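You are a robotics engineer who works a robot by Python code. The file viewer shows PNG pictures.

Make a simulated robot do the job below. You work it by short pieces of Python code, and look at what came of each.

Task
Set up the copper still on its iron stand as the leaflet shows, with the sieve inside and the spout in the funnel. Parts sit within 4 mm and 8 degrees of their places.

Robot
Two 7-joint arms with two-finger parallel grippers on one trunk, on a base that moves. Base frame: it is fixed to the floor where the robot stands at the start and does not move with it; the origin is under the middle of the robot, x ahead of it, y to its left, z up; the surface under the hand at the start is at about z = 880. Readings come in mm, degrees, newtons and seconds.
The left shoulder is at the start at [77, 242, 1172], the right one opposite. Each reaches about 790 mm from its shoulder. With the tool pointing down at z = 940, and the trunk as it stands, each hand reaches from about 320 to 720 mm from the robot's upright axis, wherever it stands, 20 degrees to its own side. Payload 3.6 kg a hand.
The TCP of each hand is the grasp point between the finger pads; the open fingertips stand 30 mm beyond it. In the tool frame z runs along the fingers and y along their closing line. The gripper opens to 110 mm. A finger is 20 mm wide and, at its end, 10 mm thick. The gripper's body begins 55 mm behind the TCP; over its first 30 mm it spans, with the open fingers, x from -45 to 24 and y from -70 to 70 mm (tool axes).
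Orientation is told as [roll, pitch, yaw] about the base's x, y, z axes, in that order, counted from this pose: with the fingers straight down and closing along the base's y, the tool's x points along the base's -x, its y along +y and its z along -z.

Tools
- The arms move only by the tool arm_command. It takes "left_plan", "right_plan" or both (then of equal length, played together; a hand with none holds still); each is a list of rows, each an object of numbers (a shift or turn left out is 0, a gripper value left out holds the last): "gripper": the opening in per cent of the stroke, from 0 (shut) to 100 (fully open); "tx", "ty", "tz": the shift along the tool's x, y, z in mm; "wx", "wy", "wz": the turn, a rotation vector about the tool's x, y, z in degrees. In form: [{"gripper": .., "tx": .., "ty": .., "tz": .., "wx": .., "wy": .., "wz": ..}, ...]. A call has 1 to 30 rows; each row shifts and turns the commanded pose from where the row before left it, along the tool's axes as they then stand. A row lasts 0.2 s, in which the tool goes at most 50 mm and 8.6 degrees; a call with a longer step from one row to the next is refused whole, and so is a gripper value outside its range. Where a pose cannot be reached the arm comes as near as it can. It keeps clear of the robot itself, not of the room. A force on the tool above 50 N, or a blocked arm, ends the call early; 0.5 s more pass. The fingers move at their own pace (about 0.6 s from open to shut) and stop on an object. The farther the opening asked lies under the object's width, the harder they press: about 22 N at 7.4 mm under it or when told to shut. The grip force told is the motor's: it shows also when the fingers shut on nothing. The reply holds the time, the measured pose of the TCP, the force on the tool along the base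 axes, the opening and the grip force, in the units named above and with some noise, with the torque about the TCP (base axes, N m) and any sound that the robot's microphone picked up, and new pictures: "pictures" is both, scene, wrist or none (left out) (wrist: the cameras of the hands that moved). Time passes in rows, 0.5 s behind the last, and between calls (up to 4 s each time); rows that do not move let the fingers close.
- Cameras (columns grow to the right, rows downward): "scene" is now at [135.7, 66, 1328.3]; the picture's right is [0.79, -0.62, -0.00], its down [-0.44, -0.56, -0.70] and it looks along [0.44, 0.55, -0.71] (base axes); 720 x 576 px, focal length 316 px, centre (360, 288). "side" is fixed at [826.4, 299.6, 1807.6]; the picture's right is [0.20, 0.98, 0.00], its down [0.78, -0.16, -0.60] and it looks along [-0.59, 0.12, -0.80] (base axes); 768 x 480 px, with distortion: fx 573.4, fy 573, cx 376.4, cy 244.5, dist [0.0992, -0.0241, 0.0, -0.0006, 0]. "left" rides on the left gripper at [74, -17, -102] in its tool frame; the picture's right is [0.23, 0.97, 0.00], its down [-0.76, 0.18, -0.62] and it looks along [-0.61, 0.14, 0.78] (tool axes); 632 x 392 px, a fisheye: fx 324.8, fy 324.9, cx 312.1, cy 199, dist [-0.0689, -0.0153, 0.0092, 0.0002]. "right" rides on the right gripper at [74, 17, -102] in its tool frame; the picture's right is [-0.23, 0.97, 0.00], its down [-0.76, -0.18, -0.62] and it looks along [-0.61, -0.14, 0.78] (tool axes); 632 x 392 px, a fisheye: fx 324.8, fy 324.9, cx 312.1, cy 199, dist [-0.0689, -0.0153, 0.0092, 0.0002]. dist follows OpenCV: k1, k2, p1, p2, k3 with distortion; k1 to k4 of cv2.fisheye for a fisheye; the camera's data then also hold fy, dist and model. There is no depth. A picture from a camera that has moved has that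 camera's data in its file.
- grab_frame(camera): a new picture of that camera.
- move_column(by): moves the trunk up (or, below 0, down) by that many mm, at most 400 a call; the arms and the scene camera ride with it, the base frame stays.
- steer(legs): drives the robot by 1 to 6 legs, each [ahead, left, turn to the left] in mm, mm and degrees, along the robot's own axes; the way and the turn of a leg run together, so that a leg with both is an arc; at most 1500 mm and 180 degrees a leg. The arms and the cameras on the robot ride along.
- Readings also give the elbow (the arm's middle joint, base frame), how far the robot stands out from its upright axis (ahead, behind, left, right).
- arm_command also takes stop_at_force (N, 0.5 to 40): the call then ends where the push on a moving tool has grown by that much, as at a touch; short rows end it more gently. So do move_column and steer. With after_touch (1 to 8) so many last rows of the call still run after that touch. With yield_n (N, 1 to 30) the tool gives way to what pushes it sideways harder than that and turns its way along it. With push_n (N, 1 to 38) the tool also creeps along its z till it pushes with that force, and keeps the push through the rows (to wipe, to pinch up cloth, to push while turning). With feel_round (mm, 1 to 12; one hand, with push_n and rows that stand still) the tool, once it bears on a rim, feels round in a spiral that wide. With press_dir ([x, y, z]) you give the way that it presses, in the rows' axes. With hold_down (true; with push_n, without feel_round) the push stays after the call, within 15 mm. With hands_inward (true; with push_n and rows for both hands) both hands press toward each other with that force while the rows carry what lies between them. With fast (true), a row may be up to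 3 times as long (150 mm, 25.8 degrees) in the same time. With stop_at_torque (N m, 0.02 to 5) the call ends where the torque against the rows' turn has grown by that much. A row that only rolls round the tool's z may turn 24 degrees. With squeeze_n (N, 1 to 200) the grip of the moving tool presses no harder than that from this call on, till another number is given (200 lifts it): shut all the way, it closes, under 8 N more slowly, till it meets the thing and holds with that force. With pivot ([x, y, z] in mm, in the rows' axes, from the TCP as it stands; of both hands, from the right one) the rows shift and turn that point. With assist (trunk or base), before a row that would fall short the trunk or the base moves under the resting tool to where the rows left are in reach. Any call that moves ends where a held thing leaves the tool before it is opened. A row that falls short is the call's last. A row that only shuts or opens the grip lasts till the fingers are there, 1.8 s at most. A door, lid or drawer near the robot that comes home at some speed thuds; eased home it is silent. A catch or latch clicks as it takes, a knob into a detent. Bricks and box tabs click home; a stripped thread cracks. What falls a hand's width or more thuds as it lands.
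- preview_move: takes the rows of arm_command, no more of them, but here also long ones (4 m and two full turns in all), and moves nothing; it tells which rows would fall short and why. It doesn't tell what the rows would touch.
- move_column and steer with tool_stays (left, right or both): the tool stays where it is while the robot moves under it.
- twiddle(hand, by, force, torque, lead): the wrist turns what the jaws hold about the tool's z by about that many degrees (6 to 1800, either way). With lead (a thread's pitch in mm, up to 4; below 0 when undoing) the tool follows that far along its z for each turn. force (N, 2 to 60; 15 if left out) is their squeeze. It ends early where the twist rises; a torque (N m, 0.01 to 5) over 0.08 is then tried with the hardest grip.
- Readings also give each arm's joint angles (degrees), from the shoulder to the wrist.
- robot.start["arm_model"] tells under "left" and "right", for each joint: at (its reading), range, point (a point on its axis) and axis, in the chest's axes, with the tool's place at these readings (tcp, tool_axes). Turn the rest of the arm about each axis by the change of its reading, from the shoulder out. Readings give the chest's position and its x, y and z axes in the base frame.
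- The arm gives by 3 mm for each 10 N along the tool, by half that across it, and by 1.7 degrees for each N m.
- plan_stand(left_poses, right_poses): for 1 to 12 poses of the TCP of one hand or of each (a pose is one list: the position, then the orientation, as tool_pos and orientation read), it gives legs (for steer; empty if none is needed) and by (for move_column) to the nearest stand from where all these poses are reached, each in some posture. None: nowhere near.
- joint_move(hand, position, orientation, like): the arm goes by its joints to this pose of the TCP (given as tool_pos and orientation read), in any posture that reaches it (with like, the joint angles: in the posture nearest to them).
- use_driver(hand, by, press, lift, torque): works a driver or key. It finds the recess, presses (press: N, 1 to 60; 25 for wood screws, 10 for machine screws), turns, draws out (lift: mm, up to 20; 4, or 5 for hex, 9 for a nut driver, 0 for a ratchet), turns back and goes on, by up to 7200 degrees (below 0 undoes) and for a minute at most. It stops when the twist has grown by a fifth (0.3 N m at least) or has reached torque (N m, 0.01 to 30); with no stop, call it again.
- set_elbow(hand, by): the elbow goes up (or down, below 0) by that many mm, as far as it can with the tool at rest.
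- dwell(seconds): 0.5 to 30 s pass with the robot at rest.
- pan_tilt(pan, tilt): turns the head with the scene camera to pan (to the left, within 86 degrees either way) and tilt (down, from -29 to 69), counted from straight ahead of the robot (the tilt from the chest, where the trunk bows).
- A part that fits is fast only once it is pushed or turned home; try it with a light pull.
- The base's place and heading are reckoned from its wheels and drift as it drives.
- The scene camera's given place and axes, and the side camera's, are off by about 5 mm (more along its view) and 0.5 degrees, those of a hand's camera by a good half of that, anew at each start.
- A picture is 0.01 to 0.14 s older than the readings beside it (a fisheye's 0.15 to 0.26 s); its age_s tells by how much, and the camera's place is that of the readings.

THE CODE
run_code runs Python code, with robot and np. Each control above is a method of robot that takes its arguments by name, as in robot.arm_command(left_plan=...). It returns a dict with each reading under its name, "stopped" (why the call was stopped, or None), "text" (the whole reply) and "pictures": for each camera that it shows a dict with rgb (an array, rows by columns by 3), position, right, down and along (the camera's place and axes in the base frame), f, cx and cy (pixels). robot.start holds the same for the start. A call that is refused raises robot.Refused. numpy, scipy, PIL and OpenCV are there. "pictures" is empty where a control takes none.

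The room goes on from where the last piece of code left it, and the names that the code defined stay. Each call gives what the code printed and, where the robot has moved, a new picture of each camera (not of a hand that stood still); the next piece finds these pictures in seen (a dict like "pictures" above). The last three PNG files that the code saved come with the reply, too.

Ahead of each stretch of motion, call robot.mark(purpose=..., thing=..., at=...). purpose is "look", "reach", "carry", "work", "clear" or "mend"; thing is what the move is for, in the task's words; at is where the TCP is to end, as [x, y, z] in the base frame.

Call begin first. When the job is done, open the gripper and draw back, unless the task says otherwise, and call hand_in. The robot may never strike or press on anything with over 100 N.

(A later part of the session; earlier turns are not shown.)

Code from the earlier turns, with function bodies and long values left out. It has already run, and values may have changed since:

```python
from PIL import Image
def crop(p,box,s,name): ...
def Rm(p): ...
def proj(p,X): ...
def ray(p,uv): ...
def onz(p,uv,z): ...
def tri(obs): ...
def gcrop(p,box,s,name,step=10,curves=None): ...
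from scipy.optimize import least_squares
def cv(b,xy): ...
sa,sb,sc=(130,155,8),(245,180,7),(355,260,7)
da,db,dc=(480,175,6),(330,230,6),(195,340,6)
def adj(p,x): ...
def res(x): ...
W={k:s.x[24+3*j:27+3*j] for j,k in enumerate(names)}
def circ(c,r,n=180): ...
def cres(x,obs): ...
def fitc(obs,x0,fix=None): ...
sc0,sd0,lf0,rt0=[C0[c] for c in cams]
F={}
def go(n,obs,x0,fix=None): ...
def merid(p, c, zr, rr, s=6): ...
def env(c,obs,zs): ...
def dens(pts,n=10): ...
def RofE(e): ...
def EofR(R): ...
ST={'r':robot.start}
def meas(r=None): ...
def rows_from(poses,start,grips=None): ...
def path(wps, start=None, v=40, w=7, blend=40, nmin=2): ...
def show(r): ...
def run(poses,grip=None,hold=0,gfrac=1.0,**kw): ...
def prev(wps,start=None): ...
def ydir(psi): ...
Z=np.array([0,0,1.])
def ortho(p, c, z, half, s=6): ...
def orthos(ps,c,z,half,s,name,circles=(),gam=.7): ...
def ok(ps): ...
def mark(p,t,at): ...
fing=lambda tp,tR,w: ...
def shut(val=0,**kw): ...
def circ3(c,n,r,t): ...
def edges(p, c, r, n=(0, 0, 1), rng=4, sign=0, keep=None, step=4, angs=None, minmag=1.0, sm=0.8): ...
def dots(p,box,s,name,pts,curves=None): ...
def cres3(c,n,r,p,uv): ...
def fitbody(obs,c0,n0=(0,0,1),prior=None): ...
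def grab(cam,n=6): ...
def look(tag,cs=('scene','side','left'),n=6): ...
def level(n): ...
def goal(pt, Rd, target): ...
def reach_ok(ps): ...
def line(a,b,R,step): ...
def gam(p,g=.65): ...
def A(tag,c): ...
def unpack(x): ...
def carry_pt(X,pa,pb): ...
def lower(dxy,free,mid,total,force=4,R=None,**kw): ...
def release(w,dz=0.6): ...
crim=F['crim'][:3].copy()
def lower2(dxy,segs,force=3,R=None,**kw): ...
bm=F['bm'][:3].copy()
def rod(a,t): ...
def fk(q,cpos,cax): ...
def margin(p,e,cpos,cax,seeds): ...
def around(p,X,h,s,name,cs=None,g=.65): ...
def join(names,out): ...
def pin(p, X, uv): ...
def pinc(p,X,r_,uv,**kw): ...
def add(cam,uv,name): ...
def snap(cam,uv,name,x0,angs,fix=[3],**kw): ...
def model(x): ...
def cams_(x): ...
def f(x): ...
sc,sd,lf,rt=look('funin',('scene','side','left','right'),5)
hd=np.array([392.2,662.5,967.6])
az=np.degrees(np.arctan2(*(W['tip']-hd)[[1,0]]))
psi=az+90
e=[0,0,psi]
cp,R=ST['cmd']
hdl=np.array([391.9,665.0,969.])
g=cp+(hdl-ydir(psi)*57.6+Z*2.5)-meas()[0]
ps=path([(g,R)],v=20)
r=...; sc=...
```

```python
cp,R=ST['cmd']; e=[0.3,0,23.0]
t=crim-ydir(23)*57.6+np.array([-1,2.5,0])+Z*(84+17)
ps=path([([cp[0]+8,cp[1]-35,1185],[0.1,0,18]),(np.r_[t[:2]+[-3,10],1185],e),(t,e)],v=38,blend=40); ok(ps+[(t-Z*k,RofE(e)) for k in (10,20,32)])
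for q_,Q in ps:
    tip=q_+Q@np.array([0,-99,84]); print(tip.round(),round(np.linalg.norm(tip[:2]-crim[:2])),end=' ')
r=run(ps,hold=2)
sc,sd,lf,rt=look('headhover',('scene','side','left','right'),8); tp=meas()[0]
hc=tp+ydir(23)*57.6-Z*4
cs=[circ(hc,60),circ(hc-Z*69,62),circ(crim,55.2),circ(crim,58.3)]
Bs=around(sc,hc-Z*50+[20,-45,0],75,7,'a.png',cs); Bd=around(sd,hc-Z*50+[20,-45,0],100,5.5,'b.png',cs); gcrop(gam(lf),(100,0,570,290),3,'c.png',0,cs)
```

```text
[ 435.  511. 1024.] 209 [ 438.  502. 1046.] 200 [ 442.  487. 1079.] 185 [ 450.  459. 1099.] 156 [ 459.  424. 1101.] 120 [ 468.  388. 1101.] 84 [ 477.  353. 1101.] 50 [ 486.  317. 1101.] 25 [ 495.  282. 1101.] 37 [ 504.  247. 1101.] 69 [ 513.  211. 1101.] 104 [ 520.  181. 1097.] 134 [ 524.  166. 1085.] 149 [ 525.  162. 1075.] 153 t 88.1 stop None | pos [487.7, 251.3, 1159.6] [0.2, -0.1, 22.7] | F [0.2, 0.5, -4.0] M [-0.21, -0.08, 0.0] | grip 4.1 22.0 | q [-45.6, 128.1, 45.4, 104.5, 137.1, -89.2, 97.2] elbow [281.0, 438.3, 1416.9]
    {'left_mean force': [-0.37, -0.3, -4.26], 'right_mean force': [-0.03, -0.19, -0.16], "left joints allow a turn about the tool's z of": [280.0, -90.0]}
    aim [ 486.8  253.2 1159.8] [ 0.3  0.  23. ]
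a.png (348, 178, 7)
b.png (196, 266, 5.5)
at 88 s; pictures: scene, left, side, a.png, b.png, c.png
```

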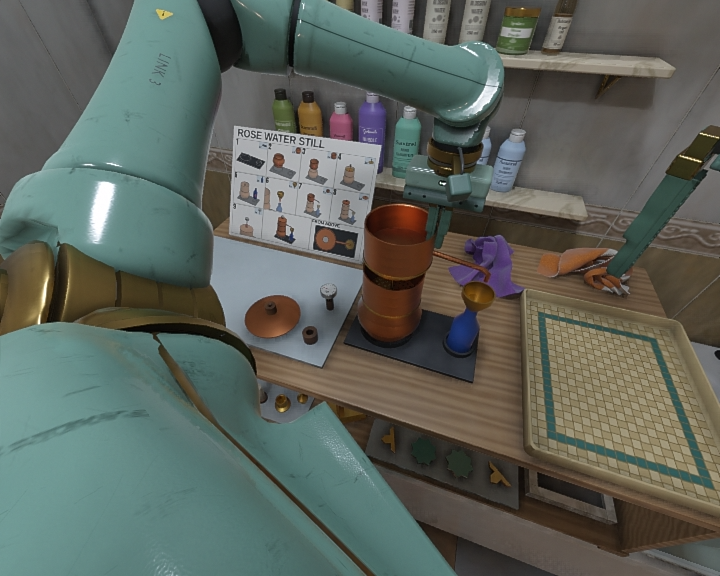

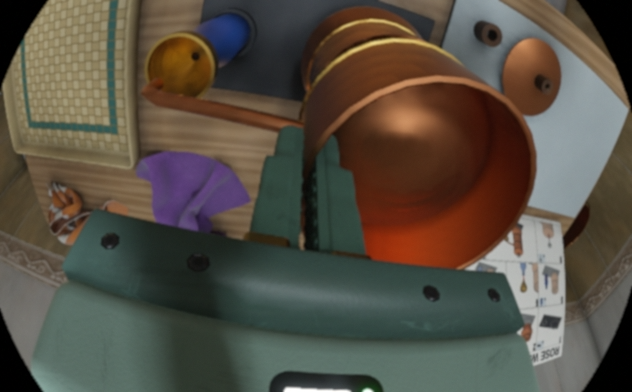

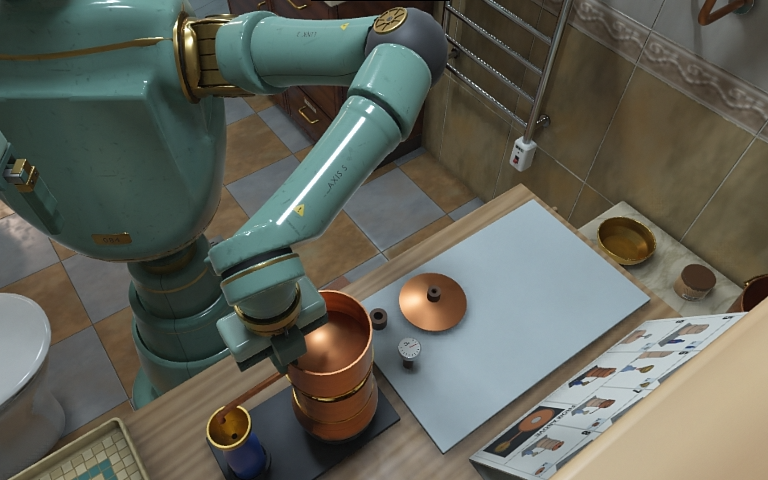

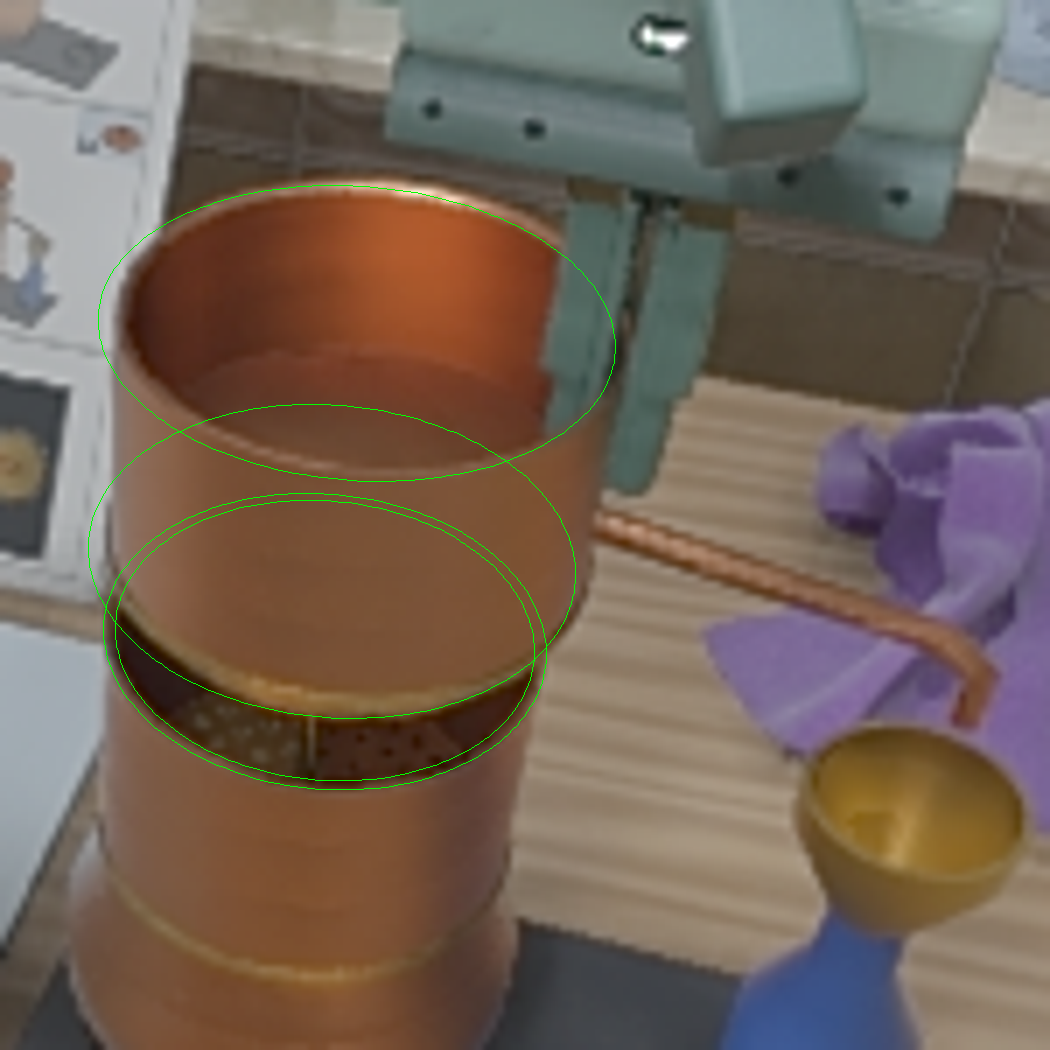

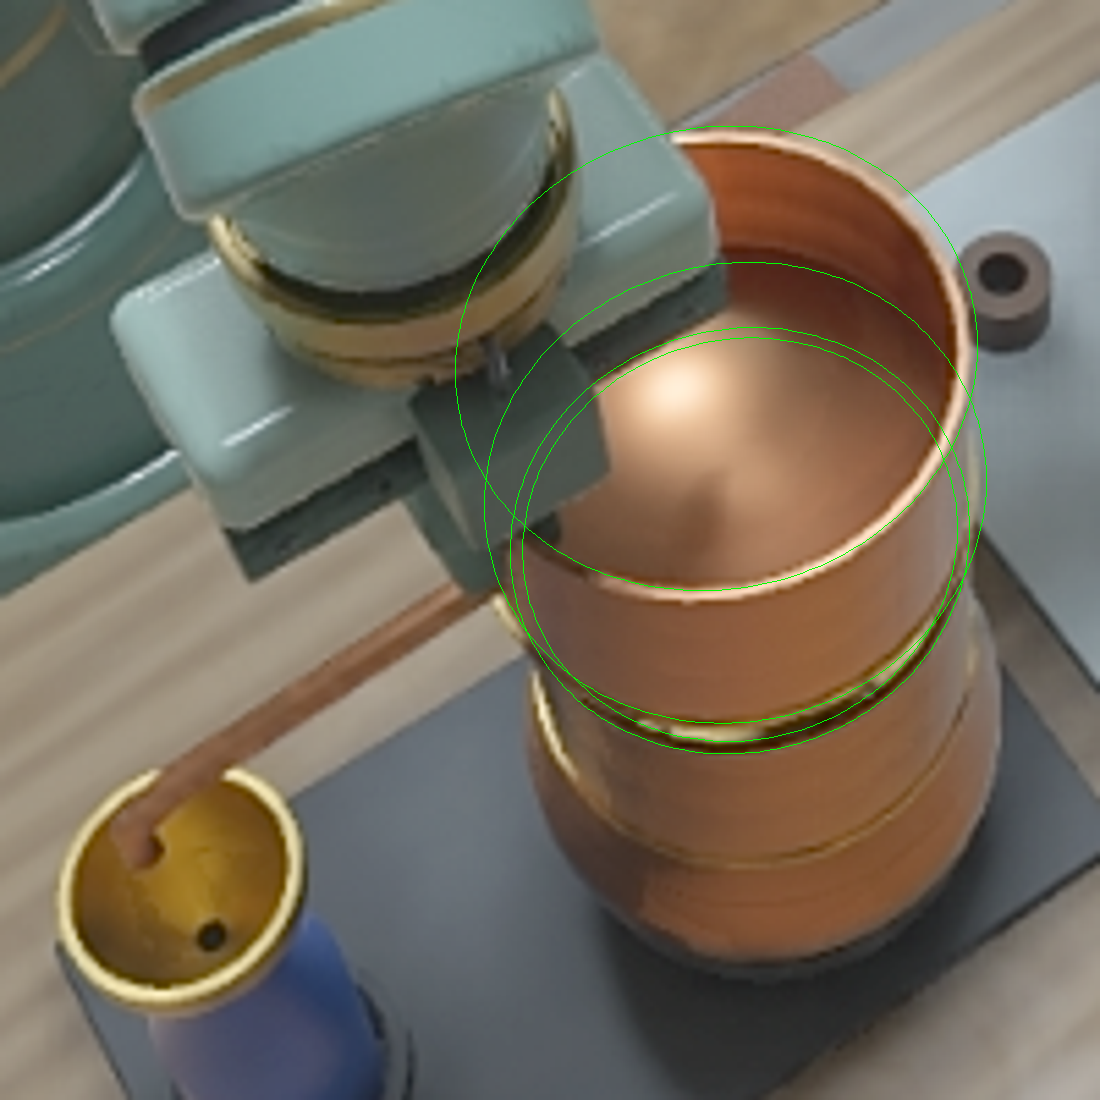

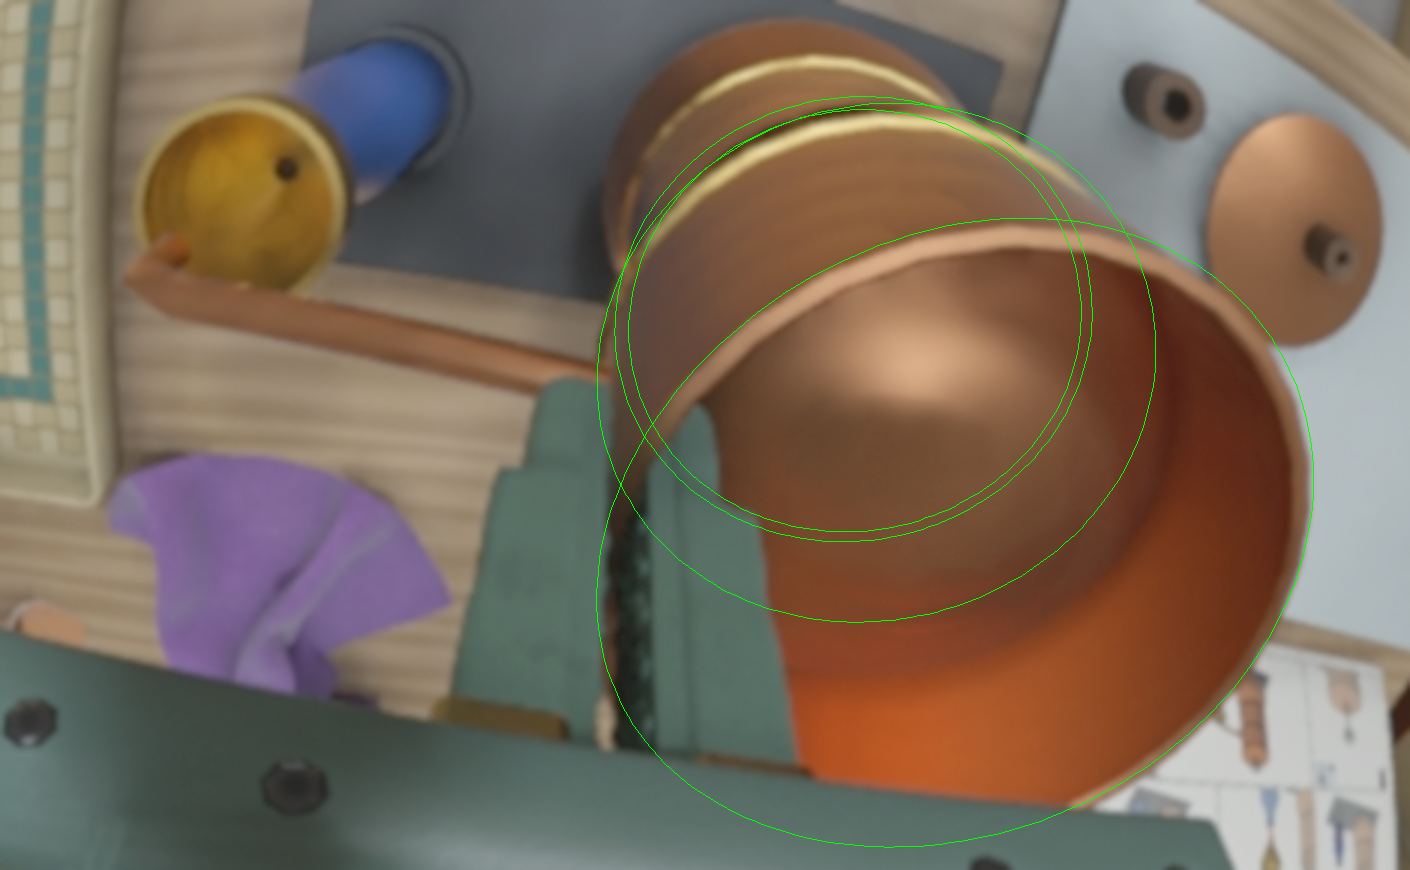

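```python
sdr=A('headlift','side'); scr=A('headpre','scene')
c=np.r_[bm[:2],1053.]
go('frim',[(sdr,edges(sdr,c,24.7,sign=1,rng=1.5,step=10)),(scr,edges(scr,c,24.7,sign=1,rng=1.0,step=10))],[*c,24.7]); frim=F['frim'][:3].copy()
go('crim2',[(sdr,edges(sdr,crim,55.3,sign=1,rng=1.5))],F['crim'],fix=[2])
def repin(p,obs,pts=()):
    sg=np.array([3,3,3,.25,.25,.25])
    f=lambda x:np.concatenate([cres3(np.array(c[:3],float),Z,r_,adj(p,x),uv)/.4 for c,r_,uv in obs]+[(proj(adj(p,x),X)[0]-uv)/.3 for X,uv in pts]+[x/sg])
    s=least_squares(f,np.zeros(6),loss='soft_l1'); print('repin',s.x.round(2),np.median(abs(s.fun)).round(2)); return adj(p,s.x)
ea_c=edges(sc,crim,55.3,sign=1,angs=[(140,275)],rng=1.5)
scq=repin(sc,[(crim,55.3,ea_c),(frim,24.7,edges(sc,frim,24.7,sign=1,rng=1,step=15,angs=[(130,280)])),(frim,27.6,edges(sc,frim,27.6,sign=1,rng=1,step=15,angs=[(-60,90)])),(F['lid'],F['lid'][3],edges(sc,F['lid'],F['lid'][3],rng=1.5,step=12))])
c=hc+[3,-2,0]
for it in range(3):
    ea=edges(scq,c,56.5,sign=1,angs=[(-20,60),(135,200)],rng=1.5); eb=edges(sd,c,56.5,sign=1,angs=[(-35,175)],rng=2)
    go('hrim',[(scq,ea),(sd,eb)],[*c,56.5]); c=F['hrim'][:3]
b=c-Z*69
for it in range(2):
    ba=edges(scq,b,61.5,sign=-1,angs=[(140,265)],rng=2); bb=np.vstack([edges(sd,b,61.5,sign=-1,angs=[(-70,-58)],rng=2),edges(sd,b,61.5,sign=-1,angs=[(-45,-30),(45,62)],rng=2)])
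    go('hband',[(scq,ba),(sd,bb),(scq,cv(Bs,[(105,545),(591,580)])),(sd,cv(Bd,[(981,490)]))],[*b,61.5]); b=F['hband'][:3]
dots(gam(scq),(Bs[0],Bs[1],Bs[0]+150,Bs[1]+150),7,'a.png',[ea,ba,ea_c]); dots(gam(sd),(Bd[0],Bd[1],Bd[0]+200,Bd[1]+200),5.5,'b.png',[eb,bb])
print('tip',tri([(scq,cv(Bs,(965,720))),(sd,cv(Bd,(143,852)))]))
# hand camera: head against column
Bl=(100,0,3)
lq=repin(lf,[(frim,24.7,edges(lf,frim,24.7,sign=1,rng=2.5,step=12,angs=[(60,300)])),(F['lid'],F['lid'][3],edges(lf,F['lid'],F['lid'][3],rng=3,step=12,angs=[(40,300)]))])
hi=cv(Bl,[(700,402),(770,325),(880,266),(1020,246),(1150,275),(1250,355),(1293,470),(1275,610),(1200,720),(1072,799)]); hb_=cv(Bl,[(645,232),(710,170),(800,126),(890,112),(980,127),(1060,165)])
go('l_hrim',[(lq,hi)],F['hrim'],fix=[2]); go('l_hband',[(lq,hb_)],F['hband'],fix=[2,3])
go('l_cband',[(lq,cv(Bl,[(680,110),(740,70),(815,54),(890,70),(940,98)]))],[*crim[:2],987,60.3],fix=[2,3])
go('l_crim',[(lq,cv(Bl,[(730,150),(780,123),(840,108)]))],[*crim,55.3],fix=[1,2,3])
```

```text
frim [ 524.6  160.9 1053.8   25.1] 0.2
crim2 [ 465.2  303.8 1058.8   55.5] 0.15
Traceback (most recent call last):
  File "code51", line 9, in repin
    s=least_squares(f,np.zeros(6),loss='soft_l1'); print('repin',s.x.round(2),np.median(abs(s.fun)).round(2)); return adj(p,s.x)
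  File "code51", line 8, in <lambda>
    f=lambda x:np.concatenate([cres3(np.array(c[:3],float),Z,r_,adj(p,x),uv)/.4 for c,r_,uv in obs]+[(proj(adj(p,x),X)[0]-uv)/.3 for X,uv in pts]+[x/sg])
                               ~~~~~^^^^^^^^^^^^^^^^^^^^^^^^^^^^^^^^^^^^^^^^
  File "code14", line 28, in cres3
    n=np.array(n,float); n/=np.linalg.norm(n); d=ray(p,uv); X=p['position']+d*(((c-p['position'])@n)/(d@n))[:,None]
                                                 ~~~^^^^^^
  File "code2", line 24, in ray
    x=(uv[:,0]-p['cx'])/p['f']; y=(uv[:,1]-p['cy'])/fy
       ~~^^^^^
IndexError: index 0 is out of bounds for axis 1 with size 0
at 88 s; pictures: none, as the robot has not moved
```

```python
_repin=repin
def repin(p,obs,pts=()): return _repin(p,[o for o in obs if len(o[2])],pts)
scq=repin(sc,[(crim,55.3,ea_c),(frim,27.8,edges(sc,frim,27.8,sign=1,rng=1.5,step=15,angs=[(-70,120)])),(F['lid'],F['lid'][3],edges(sc,F['lid'],F['lid'][3],rng=1.5,step=12))])
c=hc+[3,-2,0]
for it in range(3):
    ea=edges(scq,c,56.5,sign=1,angs=[(-20,60),(135,200)],rng=1.5); eb=edges(sd,c,56.5,sign=1,angs=[(-35,175)],rng=2)
    go('hrim',[(scq,ea),(sd,eb)],[*c,56.5]); c=F['hrim'][:3]
b=c-Z*69
for it in range(2):
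    ba=edges(scq,b,61.5,sign=-1,angs=[(140,265)],rng=2); bb=edges(sd,b,61.5,sign=-1,angs=[(-78,-60),(-45,-30),(45,62)],rng=2)
    go('hband',[(scq,ba),(sd,bb),(scq,cv(Bs,[(105,545),(591,580)])),(sd,cv(Bd,[(981,490)]))],[*b,61.5]); b=F['hband'][:3]
dots(gam(scq),(Bs[0],Bs[1],Bs[0]+150,Bs[1]+150),7,'a.png',[ea,ba,ea_c]); dots(gam(sd),(Bd[0],Bd[1],Bd[0]+200,Bd[1]+200),5.5,'b.png',[eb,bb])
print('tip',tri([(scq,cv(Bs,(965,720))),(sd,cv(Bd,(143,852)))]))
Bl=(100,0,3)
lq=repin(lf,[(frim,25,edges(lf,frim,25,sign=1,rng=2.5,step=12,angs=[(60,300)])),(F['lid'],F['lid'][3],edges(lf,F['lid'],F['lid'][3],rng=3,step=12,angs=[(40,300)]))])
hi=cv(Bl,[(700,402),(770,325),(880,266),(1020,246),(1150,275),(1250,355),(1293,470),(1275,610),(1200,720),(1072,799)]); hb_=cv(Bl,[(645,232),(710,170),(800,126),(890,112),(980,127),(1060,165)])
go('l_hrim',[(lq,hi)],F['hrim'],fix=[2]); go('l_hband',[(lq,hb_)],F['hband'],fix=[2,3])
go('l_cband',[(lq,cv(Bl,[(680,110),(740,70),(815,54),(890,70),(940,98)]))],[*crim[:2],987,60.3],fix=[2,3])
go('l_crim',[(lq,cv(Bl,[(730,150),(780,123),(840,108)]))],[*crim,55.3],fix=[1,2,3])
```

```text
repin [-1.77  1.04  0.    0.25  0.18 -0.22] 0.56
hrim [ 467.7  302.  1157.1   57.2] 0.34
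hrim [ 467.7  302.1 1157.1   57.1] 0.31
hrim [ 467.7  302.1 1157.1   57.1] 0.31
hband [ 468.1  302.2 1089.3   62.1] 0.47
hband [ 468.5  302.1 1088.7   61.8] 0.72
tip (array([ 527.8184489 ,  158.50694893, 1082.23715233]), [array([0.2, 0.1]), array([ 0.3, -0.1])])
repin [-2.9  -0.2  -2.61 -0.16  0.1  -0.15] 0.4
l_hrim [ 468.2  301.5 1157.1   58.3] 1.55
l_hband [ 467.6  301.3 1088.7   61.8] 0.57
l_cband [465.1 303.7 987.   60.3] 0.33
l_crim [ 461.   303.7 1058.8   55.3] 1.3
at 88 s; pictures: a.png, b.png
```

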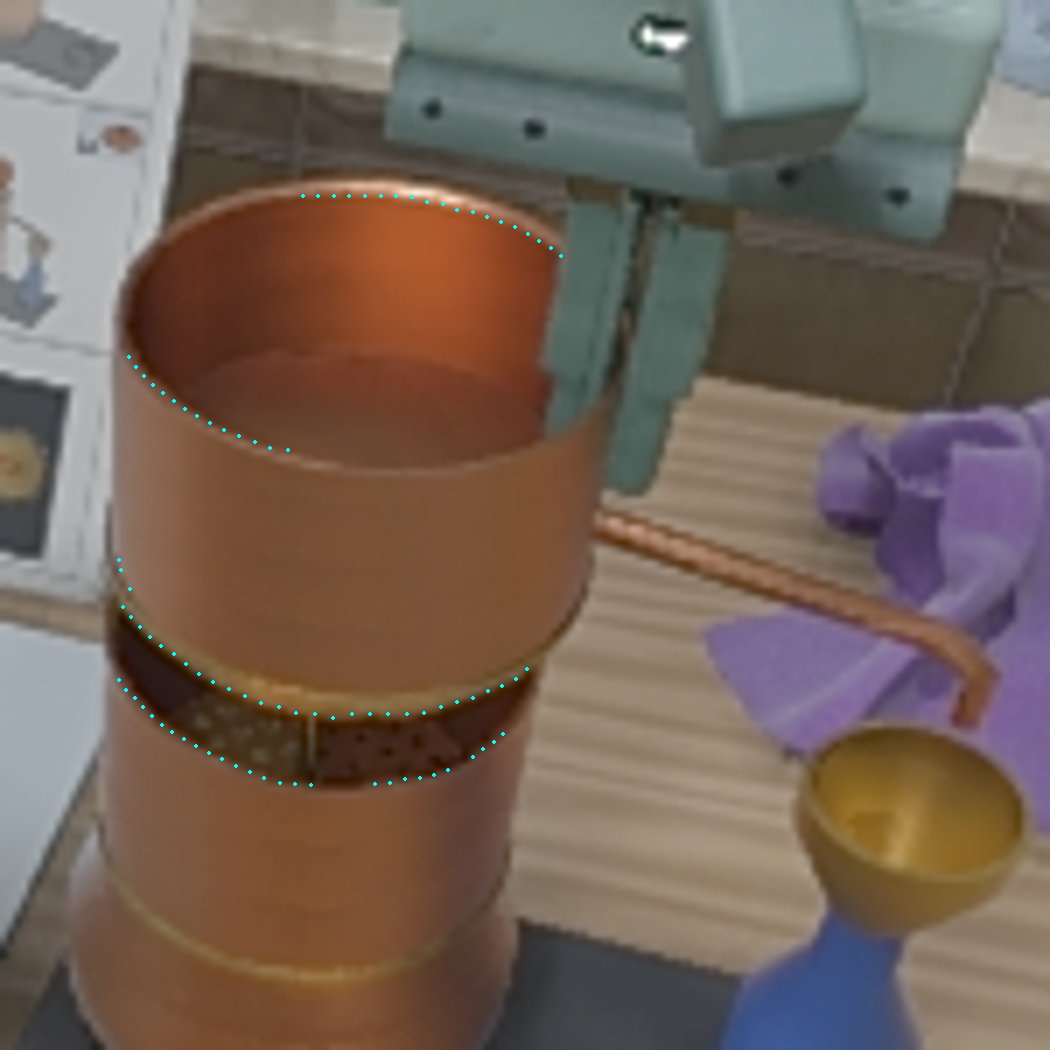

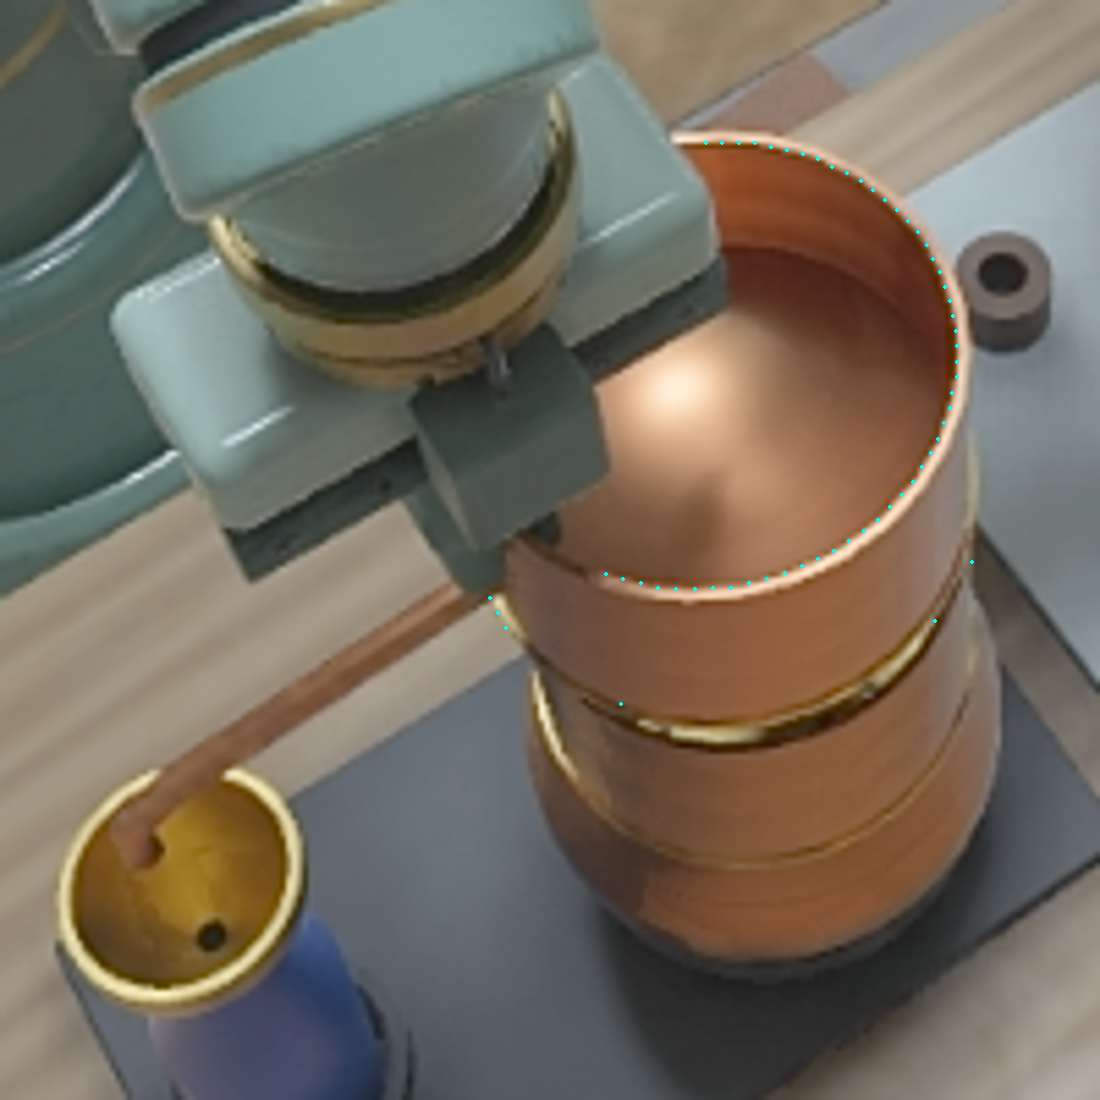

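```python
r=lower2([-2.8,1.8],[(9,4.5),(14,5),(22,2.7),(27,2.5),(37,1.7)],5)
```

```text
t 91.2 stop stopped in row 13 (left hand): the force on the tool changed by as much as was asked; the commanded pose now lies on the row's line, as far along as the tool got | pos [484.9, 255.1, 1130.6] [0.2, 0.0, 22.8] | F [-1.1, -0.3, -4.3] M [-0.24, -0.1, 0.0] | grip 4.1 21.6 | q [-48.4, 127.3, 44.0, 105.9, 132.4, -84.6, 96.4] elbow [282.3, 443.0, 1406.7]
    {"left joints allow a turn about the tool's z of": [270.0, -90.0], 'stopped in row 13 (left hand)': "the force on the tool changed by as much as was asked; the commanded pose now lies on the row's line, as far along as the tool got"}
    aim [ 484.   255.  1122.8] [ 0.3  0.  23. ]
sank 29.0
at 91 s; pictures: scene, left, side
```

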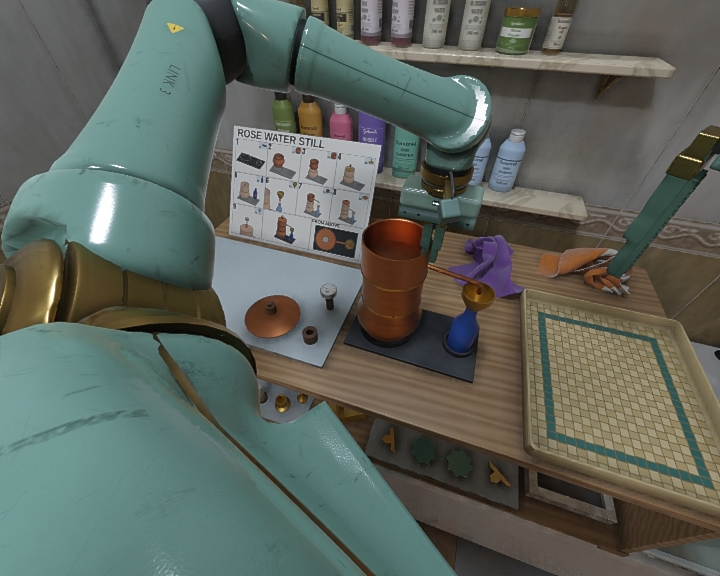

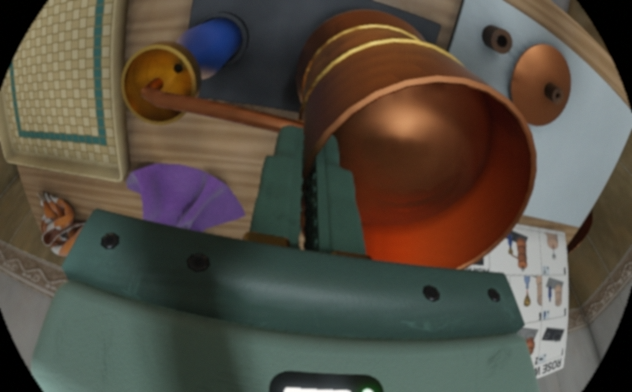

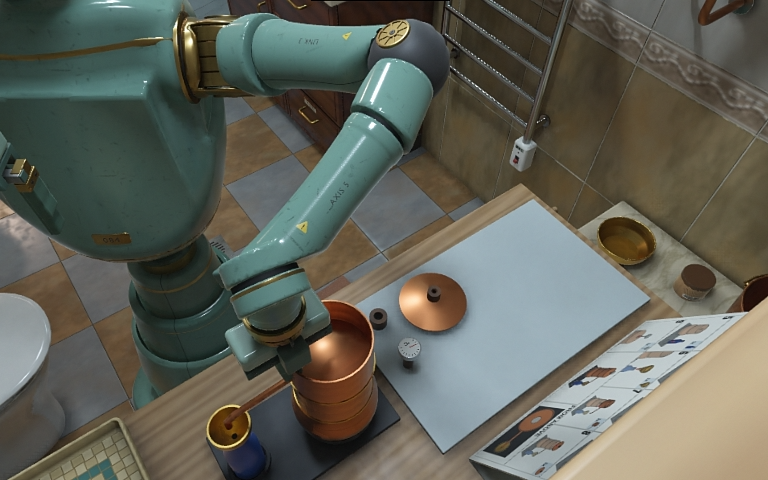

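```python
cp,R=ST['cmd']; mark('clear','copper head with the spout',cp+Z*55)
r=run([(cp-Z*1.3,R),(cp-Z*1.6,R),(cp-Z*1.6,R),(cp-Z*1.6,R)],grip=[None,18,18,18])
ST['cmd']=(meas()[0],R); cp=ST['cmd'][0]
ld=np.array([303.0,507.0,931.2]); e=[0,0,-12]
ps=path([(cp+Z*70,R),([385,420,1185],[0,0,5]),(ld+Z*120,e),(ld+Z*46,e)],v=46,blend=35); ok(ps+[(ld+Z*14,RofE(e))])
for q_,Q in ps: print(q_.round(),round(np.linalg.norm(q_[:2]-crim[:2])),end=' ')
if r['left_grip_width']>14:
    mark('reach','lid of the still',ld+Z*14)
    r=run(ps,grip=[None]*5+[46],hold=2)
    sc,sd,lf=look('lidpre')
    orthos([sc,sd,lf],ld,ld[2],25,10,'a.png',[(ld,11.5)])
    around(sd,crim+[20,-45,0],100,5,'t1.png'); around(sc,crim+[20,-45,-20],83,6,'t0.png'); 
    gcrop(gam(A('colshut','left')),(0,65,110,205),8,'b.png',0,[circ(ld+[0,-.8,0],11.5),circ(ld+[0,-.8,-18],11.5)])
    join(['t0.png','t1.png'],'c.png'); Image.open('a.png').save('a.png')
```

```text
t 92.3 stop None | pos [485.4, 254.2, 1128.4] [0.2, 0.0, 22.8] | F [0.7, 0.5, 1.1] M [-0.02, 0.01, 0.01] | grip 17.7 0.0 | q [-48.7, 127.3, 43.9, 105.8, 132.2, -84.4, 96.2] elbow [286.6, 444.5, 1406.9]
    {'left_mean force': [-0.21, 0.3, -0.15], 'right_mean force': [-0.14, 0.14, 0.05], "left joints allow a turn about the tool's z of": [270.0, -90.0]}
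    aim [ 484.   255.  1129.2] [ 0.3  0.  23. ]
[ 485.  254. 1143.] 53 [ 485.  255. 1171.] 53 [ 470.  279. 1196.] 25 [ 448.  315. 1193.] 20 [ 427.  351. 1191.] 61 [ 405.  388. 1188.] 104 [ 382.  421. 1176.] 144 [ 362.  444. 1147.] 175 [ 343.  465. 1116.] 203 [ 323.  486. 1084.] 231 [ 307.  503. 1049.] 254 [ 303.  507. 1014.] 260 [303. 507. 989.] 260 [303. 507. 977.] 260 t 95.7 stop None | pos [301.5, 506.1, 979.1] [0.0, 0.1, -12.1] | F [0.4, -0.2, -0.6] M [-0.01, 0.0, -0.02] | grip 45.9 0.0 | q [-25.0, 43.0, 42.3, 114.0, 105.7, -137.6, 37.6] elbow [23.3, 466.0, 1097.6]
    {'left_mean force': [0.13, 0.22, -0.36], 'right_mean force': [-0.07, -0.26, 0.13], "left joints allow a turn about the tool's z of": [220.0, -140.0]}
    aim [303.  507.  977.2] [  0.   0. -12.]
t1.png (199, 281, 5)
t0.png (335, 198, 6)
at 96 s; pictures: scene, left, side, b.png, c.png, a.png
```

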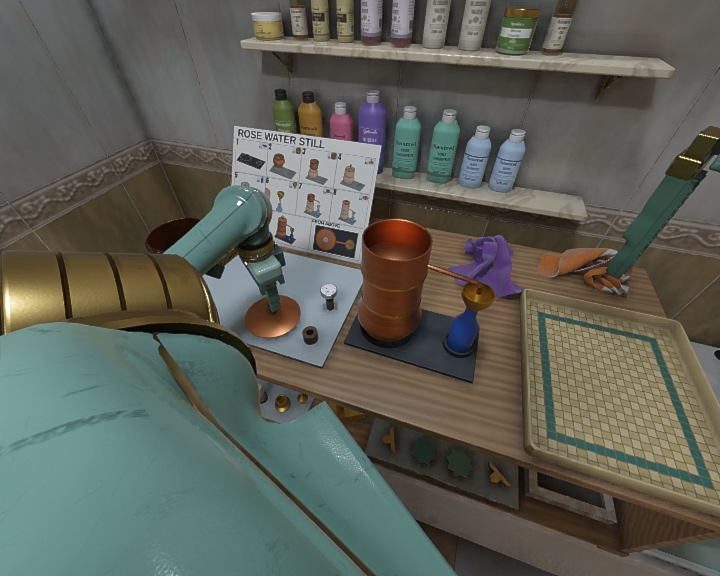

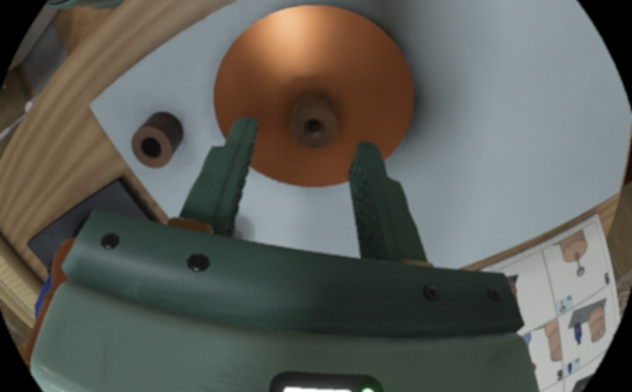

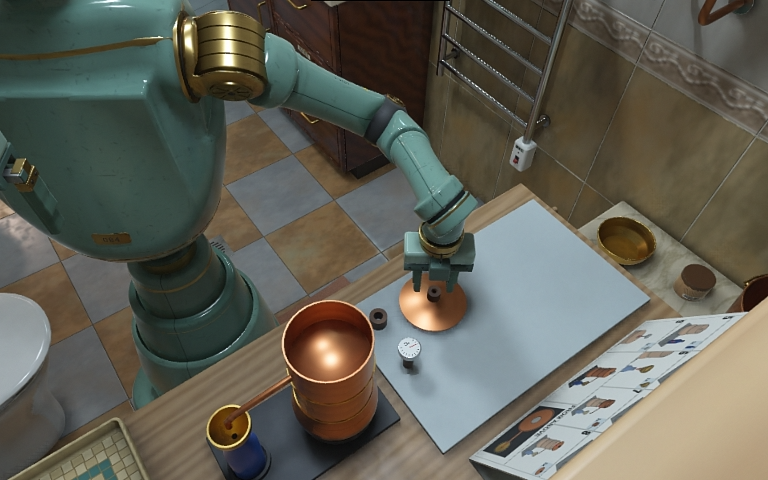

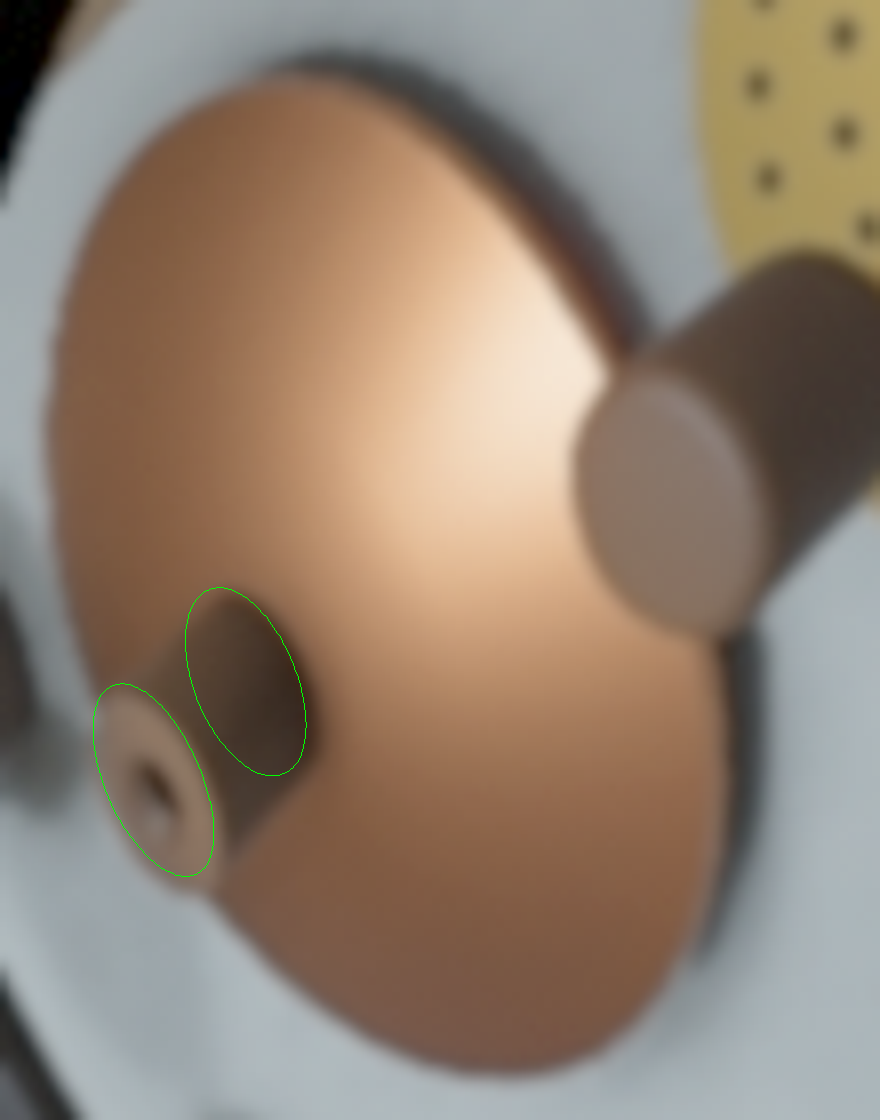

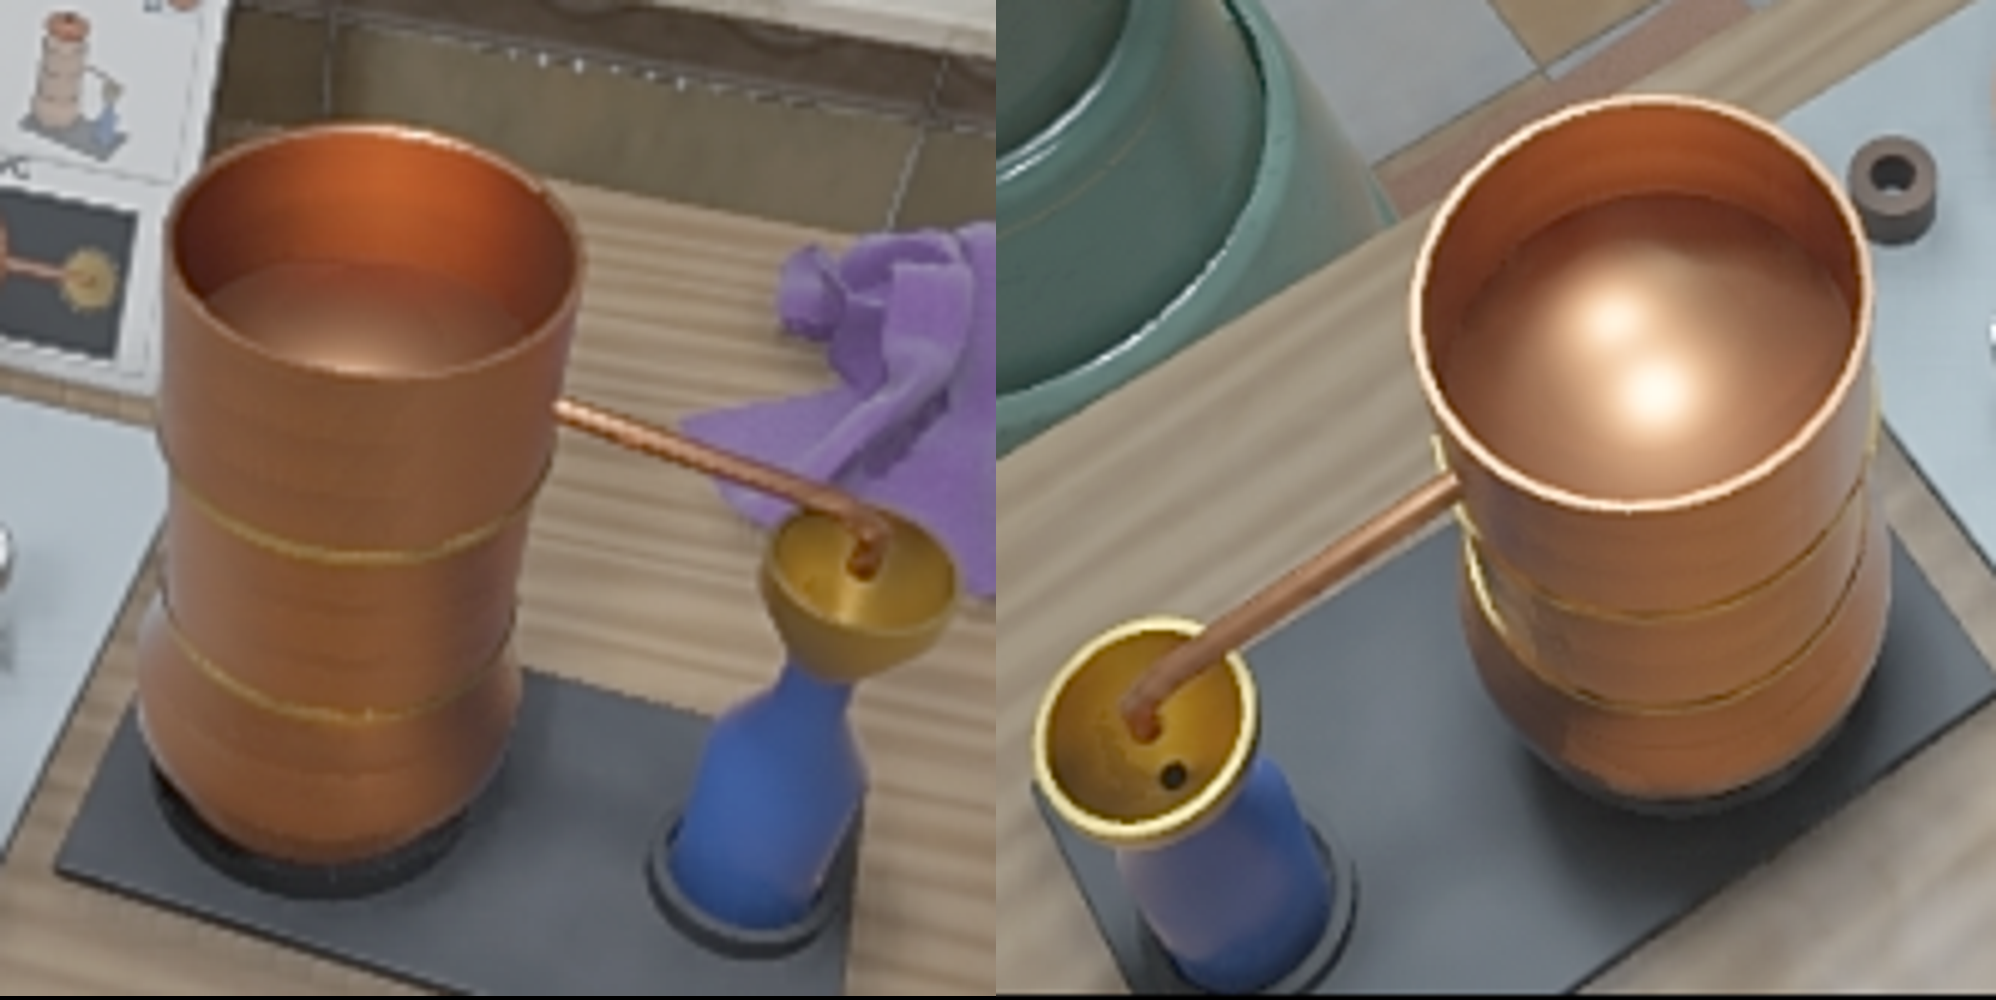

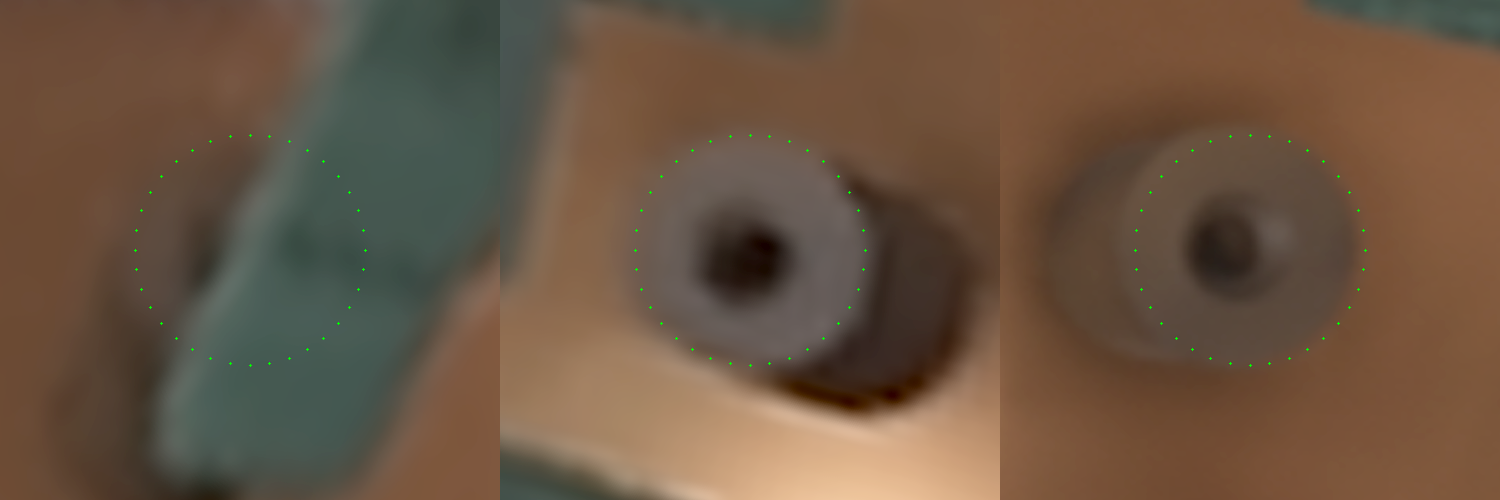

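```python
c=np.array([465.3,303.7,1127.3])
scq=repin(sc,[(frim,27.8,edges(sc,frim,27.8,sign=1,rng=1.5,step=15,angs=[(-70,-10),(70,120)])),(F['lid'],F['lid'][3],edges(sc,F['lid'],F['lid'][3],rng=1.5,step=12,angs=[(110,390)]))],[(W['A'],cv((335,198,6),(55,868))),(W['dial'],np.array(proj(sc,W['dial'])[0]))][:1])
ea=edges(scq,c,57.1,sign=1,angs=[(-20,60),(135,185)],rng=1.5); eb=edges(sd,c,57.1,sign=1,rng=2)
go('hrim2',[(scq,ea),(sd,eb)],[*c,57.1]); hrim=F['hrim2'][:3].copy()
print('tip',tri([(scq,cv((335,198,6),(863,570))),(sd,cv((199,281,5),(1146-996,727)))]),frim)
cp,R=ST['cmd']; g=cp+np.array([302.0,508.3,946.5])-meas()[0]
ps=path([(g,R)],v=20); ok(ps); r=run(ps,grip=[46,42,38,34])
r=shut(0)
if 19<r['left_grip_width']<28:
    hb=meas()[0][2]-887.3
    t=np.r_[hrim[:2]+[-1,3],hrim[2]+hb+14]
    ps=path([(g+Z*70,R),([365,430,1222],R),(np.r_[t[:2]+[-4,5],1224],R),(t,R)],v=44,blend=45); ok(ps+[(t-Z*k,R) for k in (10,25)])
    for q_,Q in ps: print((q_-Z*hb).round(),round(np.linalg.norm(q_[:2]-crim[:2])),end=' ')
    mark('carry','lid of the still',t-Z*23); r=run(ps,hold=2)
    sc,sd,lf,rt=look('lidhover',('scene','side','left','right'),8); tp=meas()[0]
    cs=[circ(tp-Z*(hb-10.5),62.3),circ(hrim,57.1)]
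    Bs=around(sc,hrim+Z*15,55,9,'a.png',cs); Bd=around(sd,hrim+Z*5,65,8,'b.png',cs); gcrop(gam(lf),(170,0,450,240),4.5,'c.png',0,cs)
```

```text
repin [-0.02 -0.09  0.    0.14  0.06 -0.23] 0.51
hrim2 [ 465.3  304.8 1127.    57.3] 0.34
tip (array([ 525.20838971,  161.17338993, 1053.20962964]), [array([-0., -0.]), array([-0.,  0.])]) [ 524.608096    160.94325606 1053.81818106]
t 96.8 stop None | pos [303.1, 509.1, 943.9] [-0.1, 0.0, -12.1] | F [-0.1, -0.2, 0.2] M [-0.02, 0.0, -0.01] | grip 33.8 0.0 | q [-20.4, 36.9, 40.3, 110.2, 96.9, -136.3, 30.3] elbow [26.2, 446.9, 1070.0]
    {"left joints allow a turn about the tool's z of": [210.0, -140.0]}
    aim [303.5 509.2 944.6] [  0.   0. -12.]
t 97.4 stop None | pos [302.9, 509.0, 944.5] [-0.1, 0.1, -12.1] | F [-0.4, 1.8, -0.1] M [0.02, 0.03, -0.01] | grip 22.5 21.7 | q [-20.5, 37.0, 40.3, 110.4, 97.1, -136.4, 30.5] elbow [29.8, 448.8, 1069.3]
    {'left_mean force': [0.18, 0.46, -0.38], 'right_mean force': [-0.12, 0.09, 0.2], "left joints allow a turn about the tool's z of": [210.0, -140.0]}
[304. 509. 902.] 262 [304. 509. 930.] 261 [309. 502. 973.] 252 [ 320.  488. 1012.] 235 [ 331.  474. 1051.] 216 [ 343.  459. 1090.] 198 [ 354.  444. 1128.] 179 [ 373.  420. 1158.] 149 [ 399.  388. 1166.] 107 [ 427.  354. 1166.] 64 [ 450.  326. 1165.] 27 [ 462.  310. 1153.] 7 [ 464.  308. 1141.] 4 t 100.5 stop None | pos [461.7, 306.0, 1198.8] [0.1, 0.0, -12.0] | F [-0.7, -1.0, -1.5] M [-0.02, 0.03, 0.03] | grip 22.5 21.3 | q [-47.9, 113.4, 59.7, 107.7, 141.1, -110.8, 69.0] elbow [237.3, 490.7, 1376.6]
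    {'left_mean force': [0.2, -0.41, -1.73], 'right_mean force': [0.36, -0.05, -0.47], "left joints allow a turn about the tool's z of": [250.0, -140.0]}
    aim [ 464.3  307.8 1198.2] [  0.   0. -12.]
a.png (342, 175, 9)
b.png (262, 272, 8)
at 101 s; pictures: scene, left, side, a.png, b.png, c.png
```

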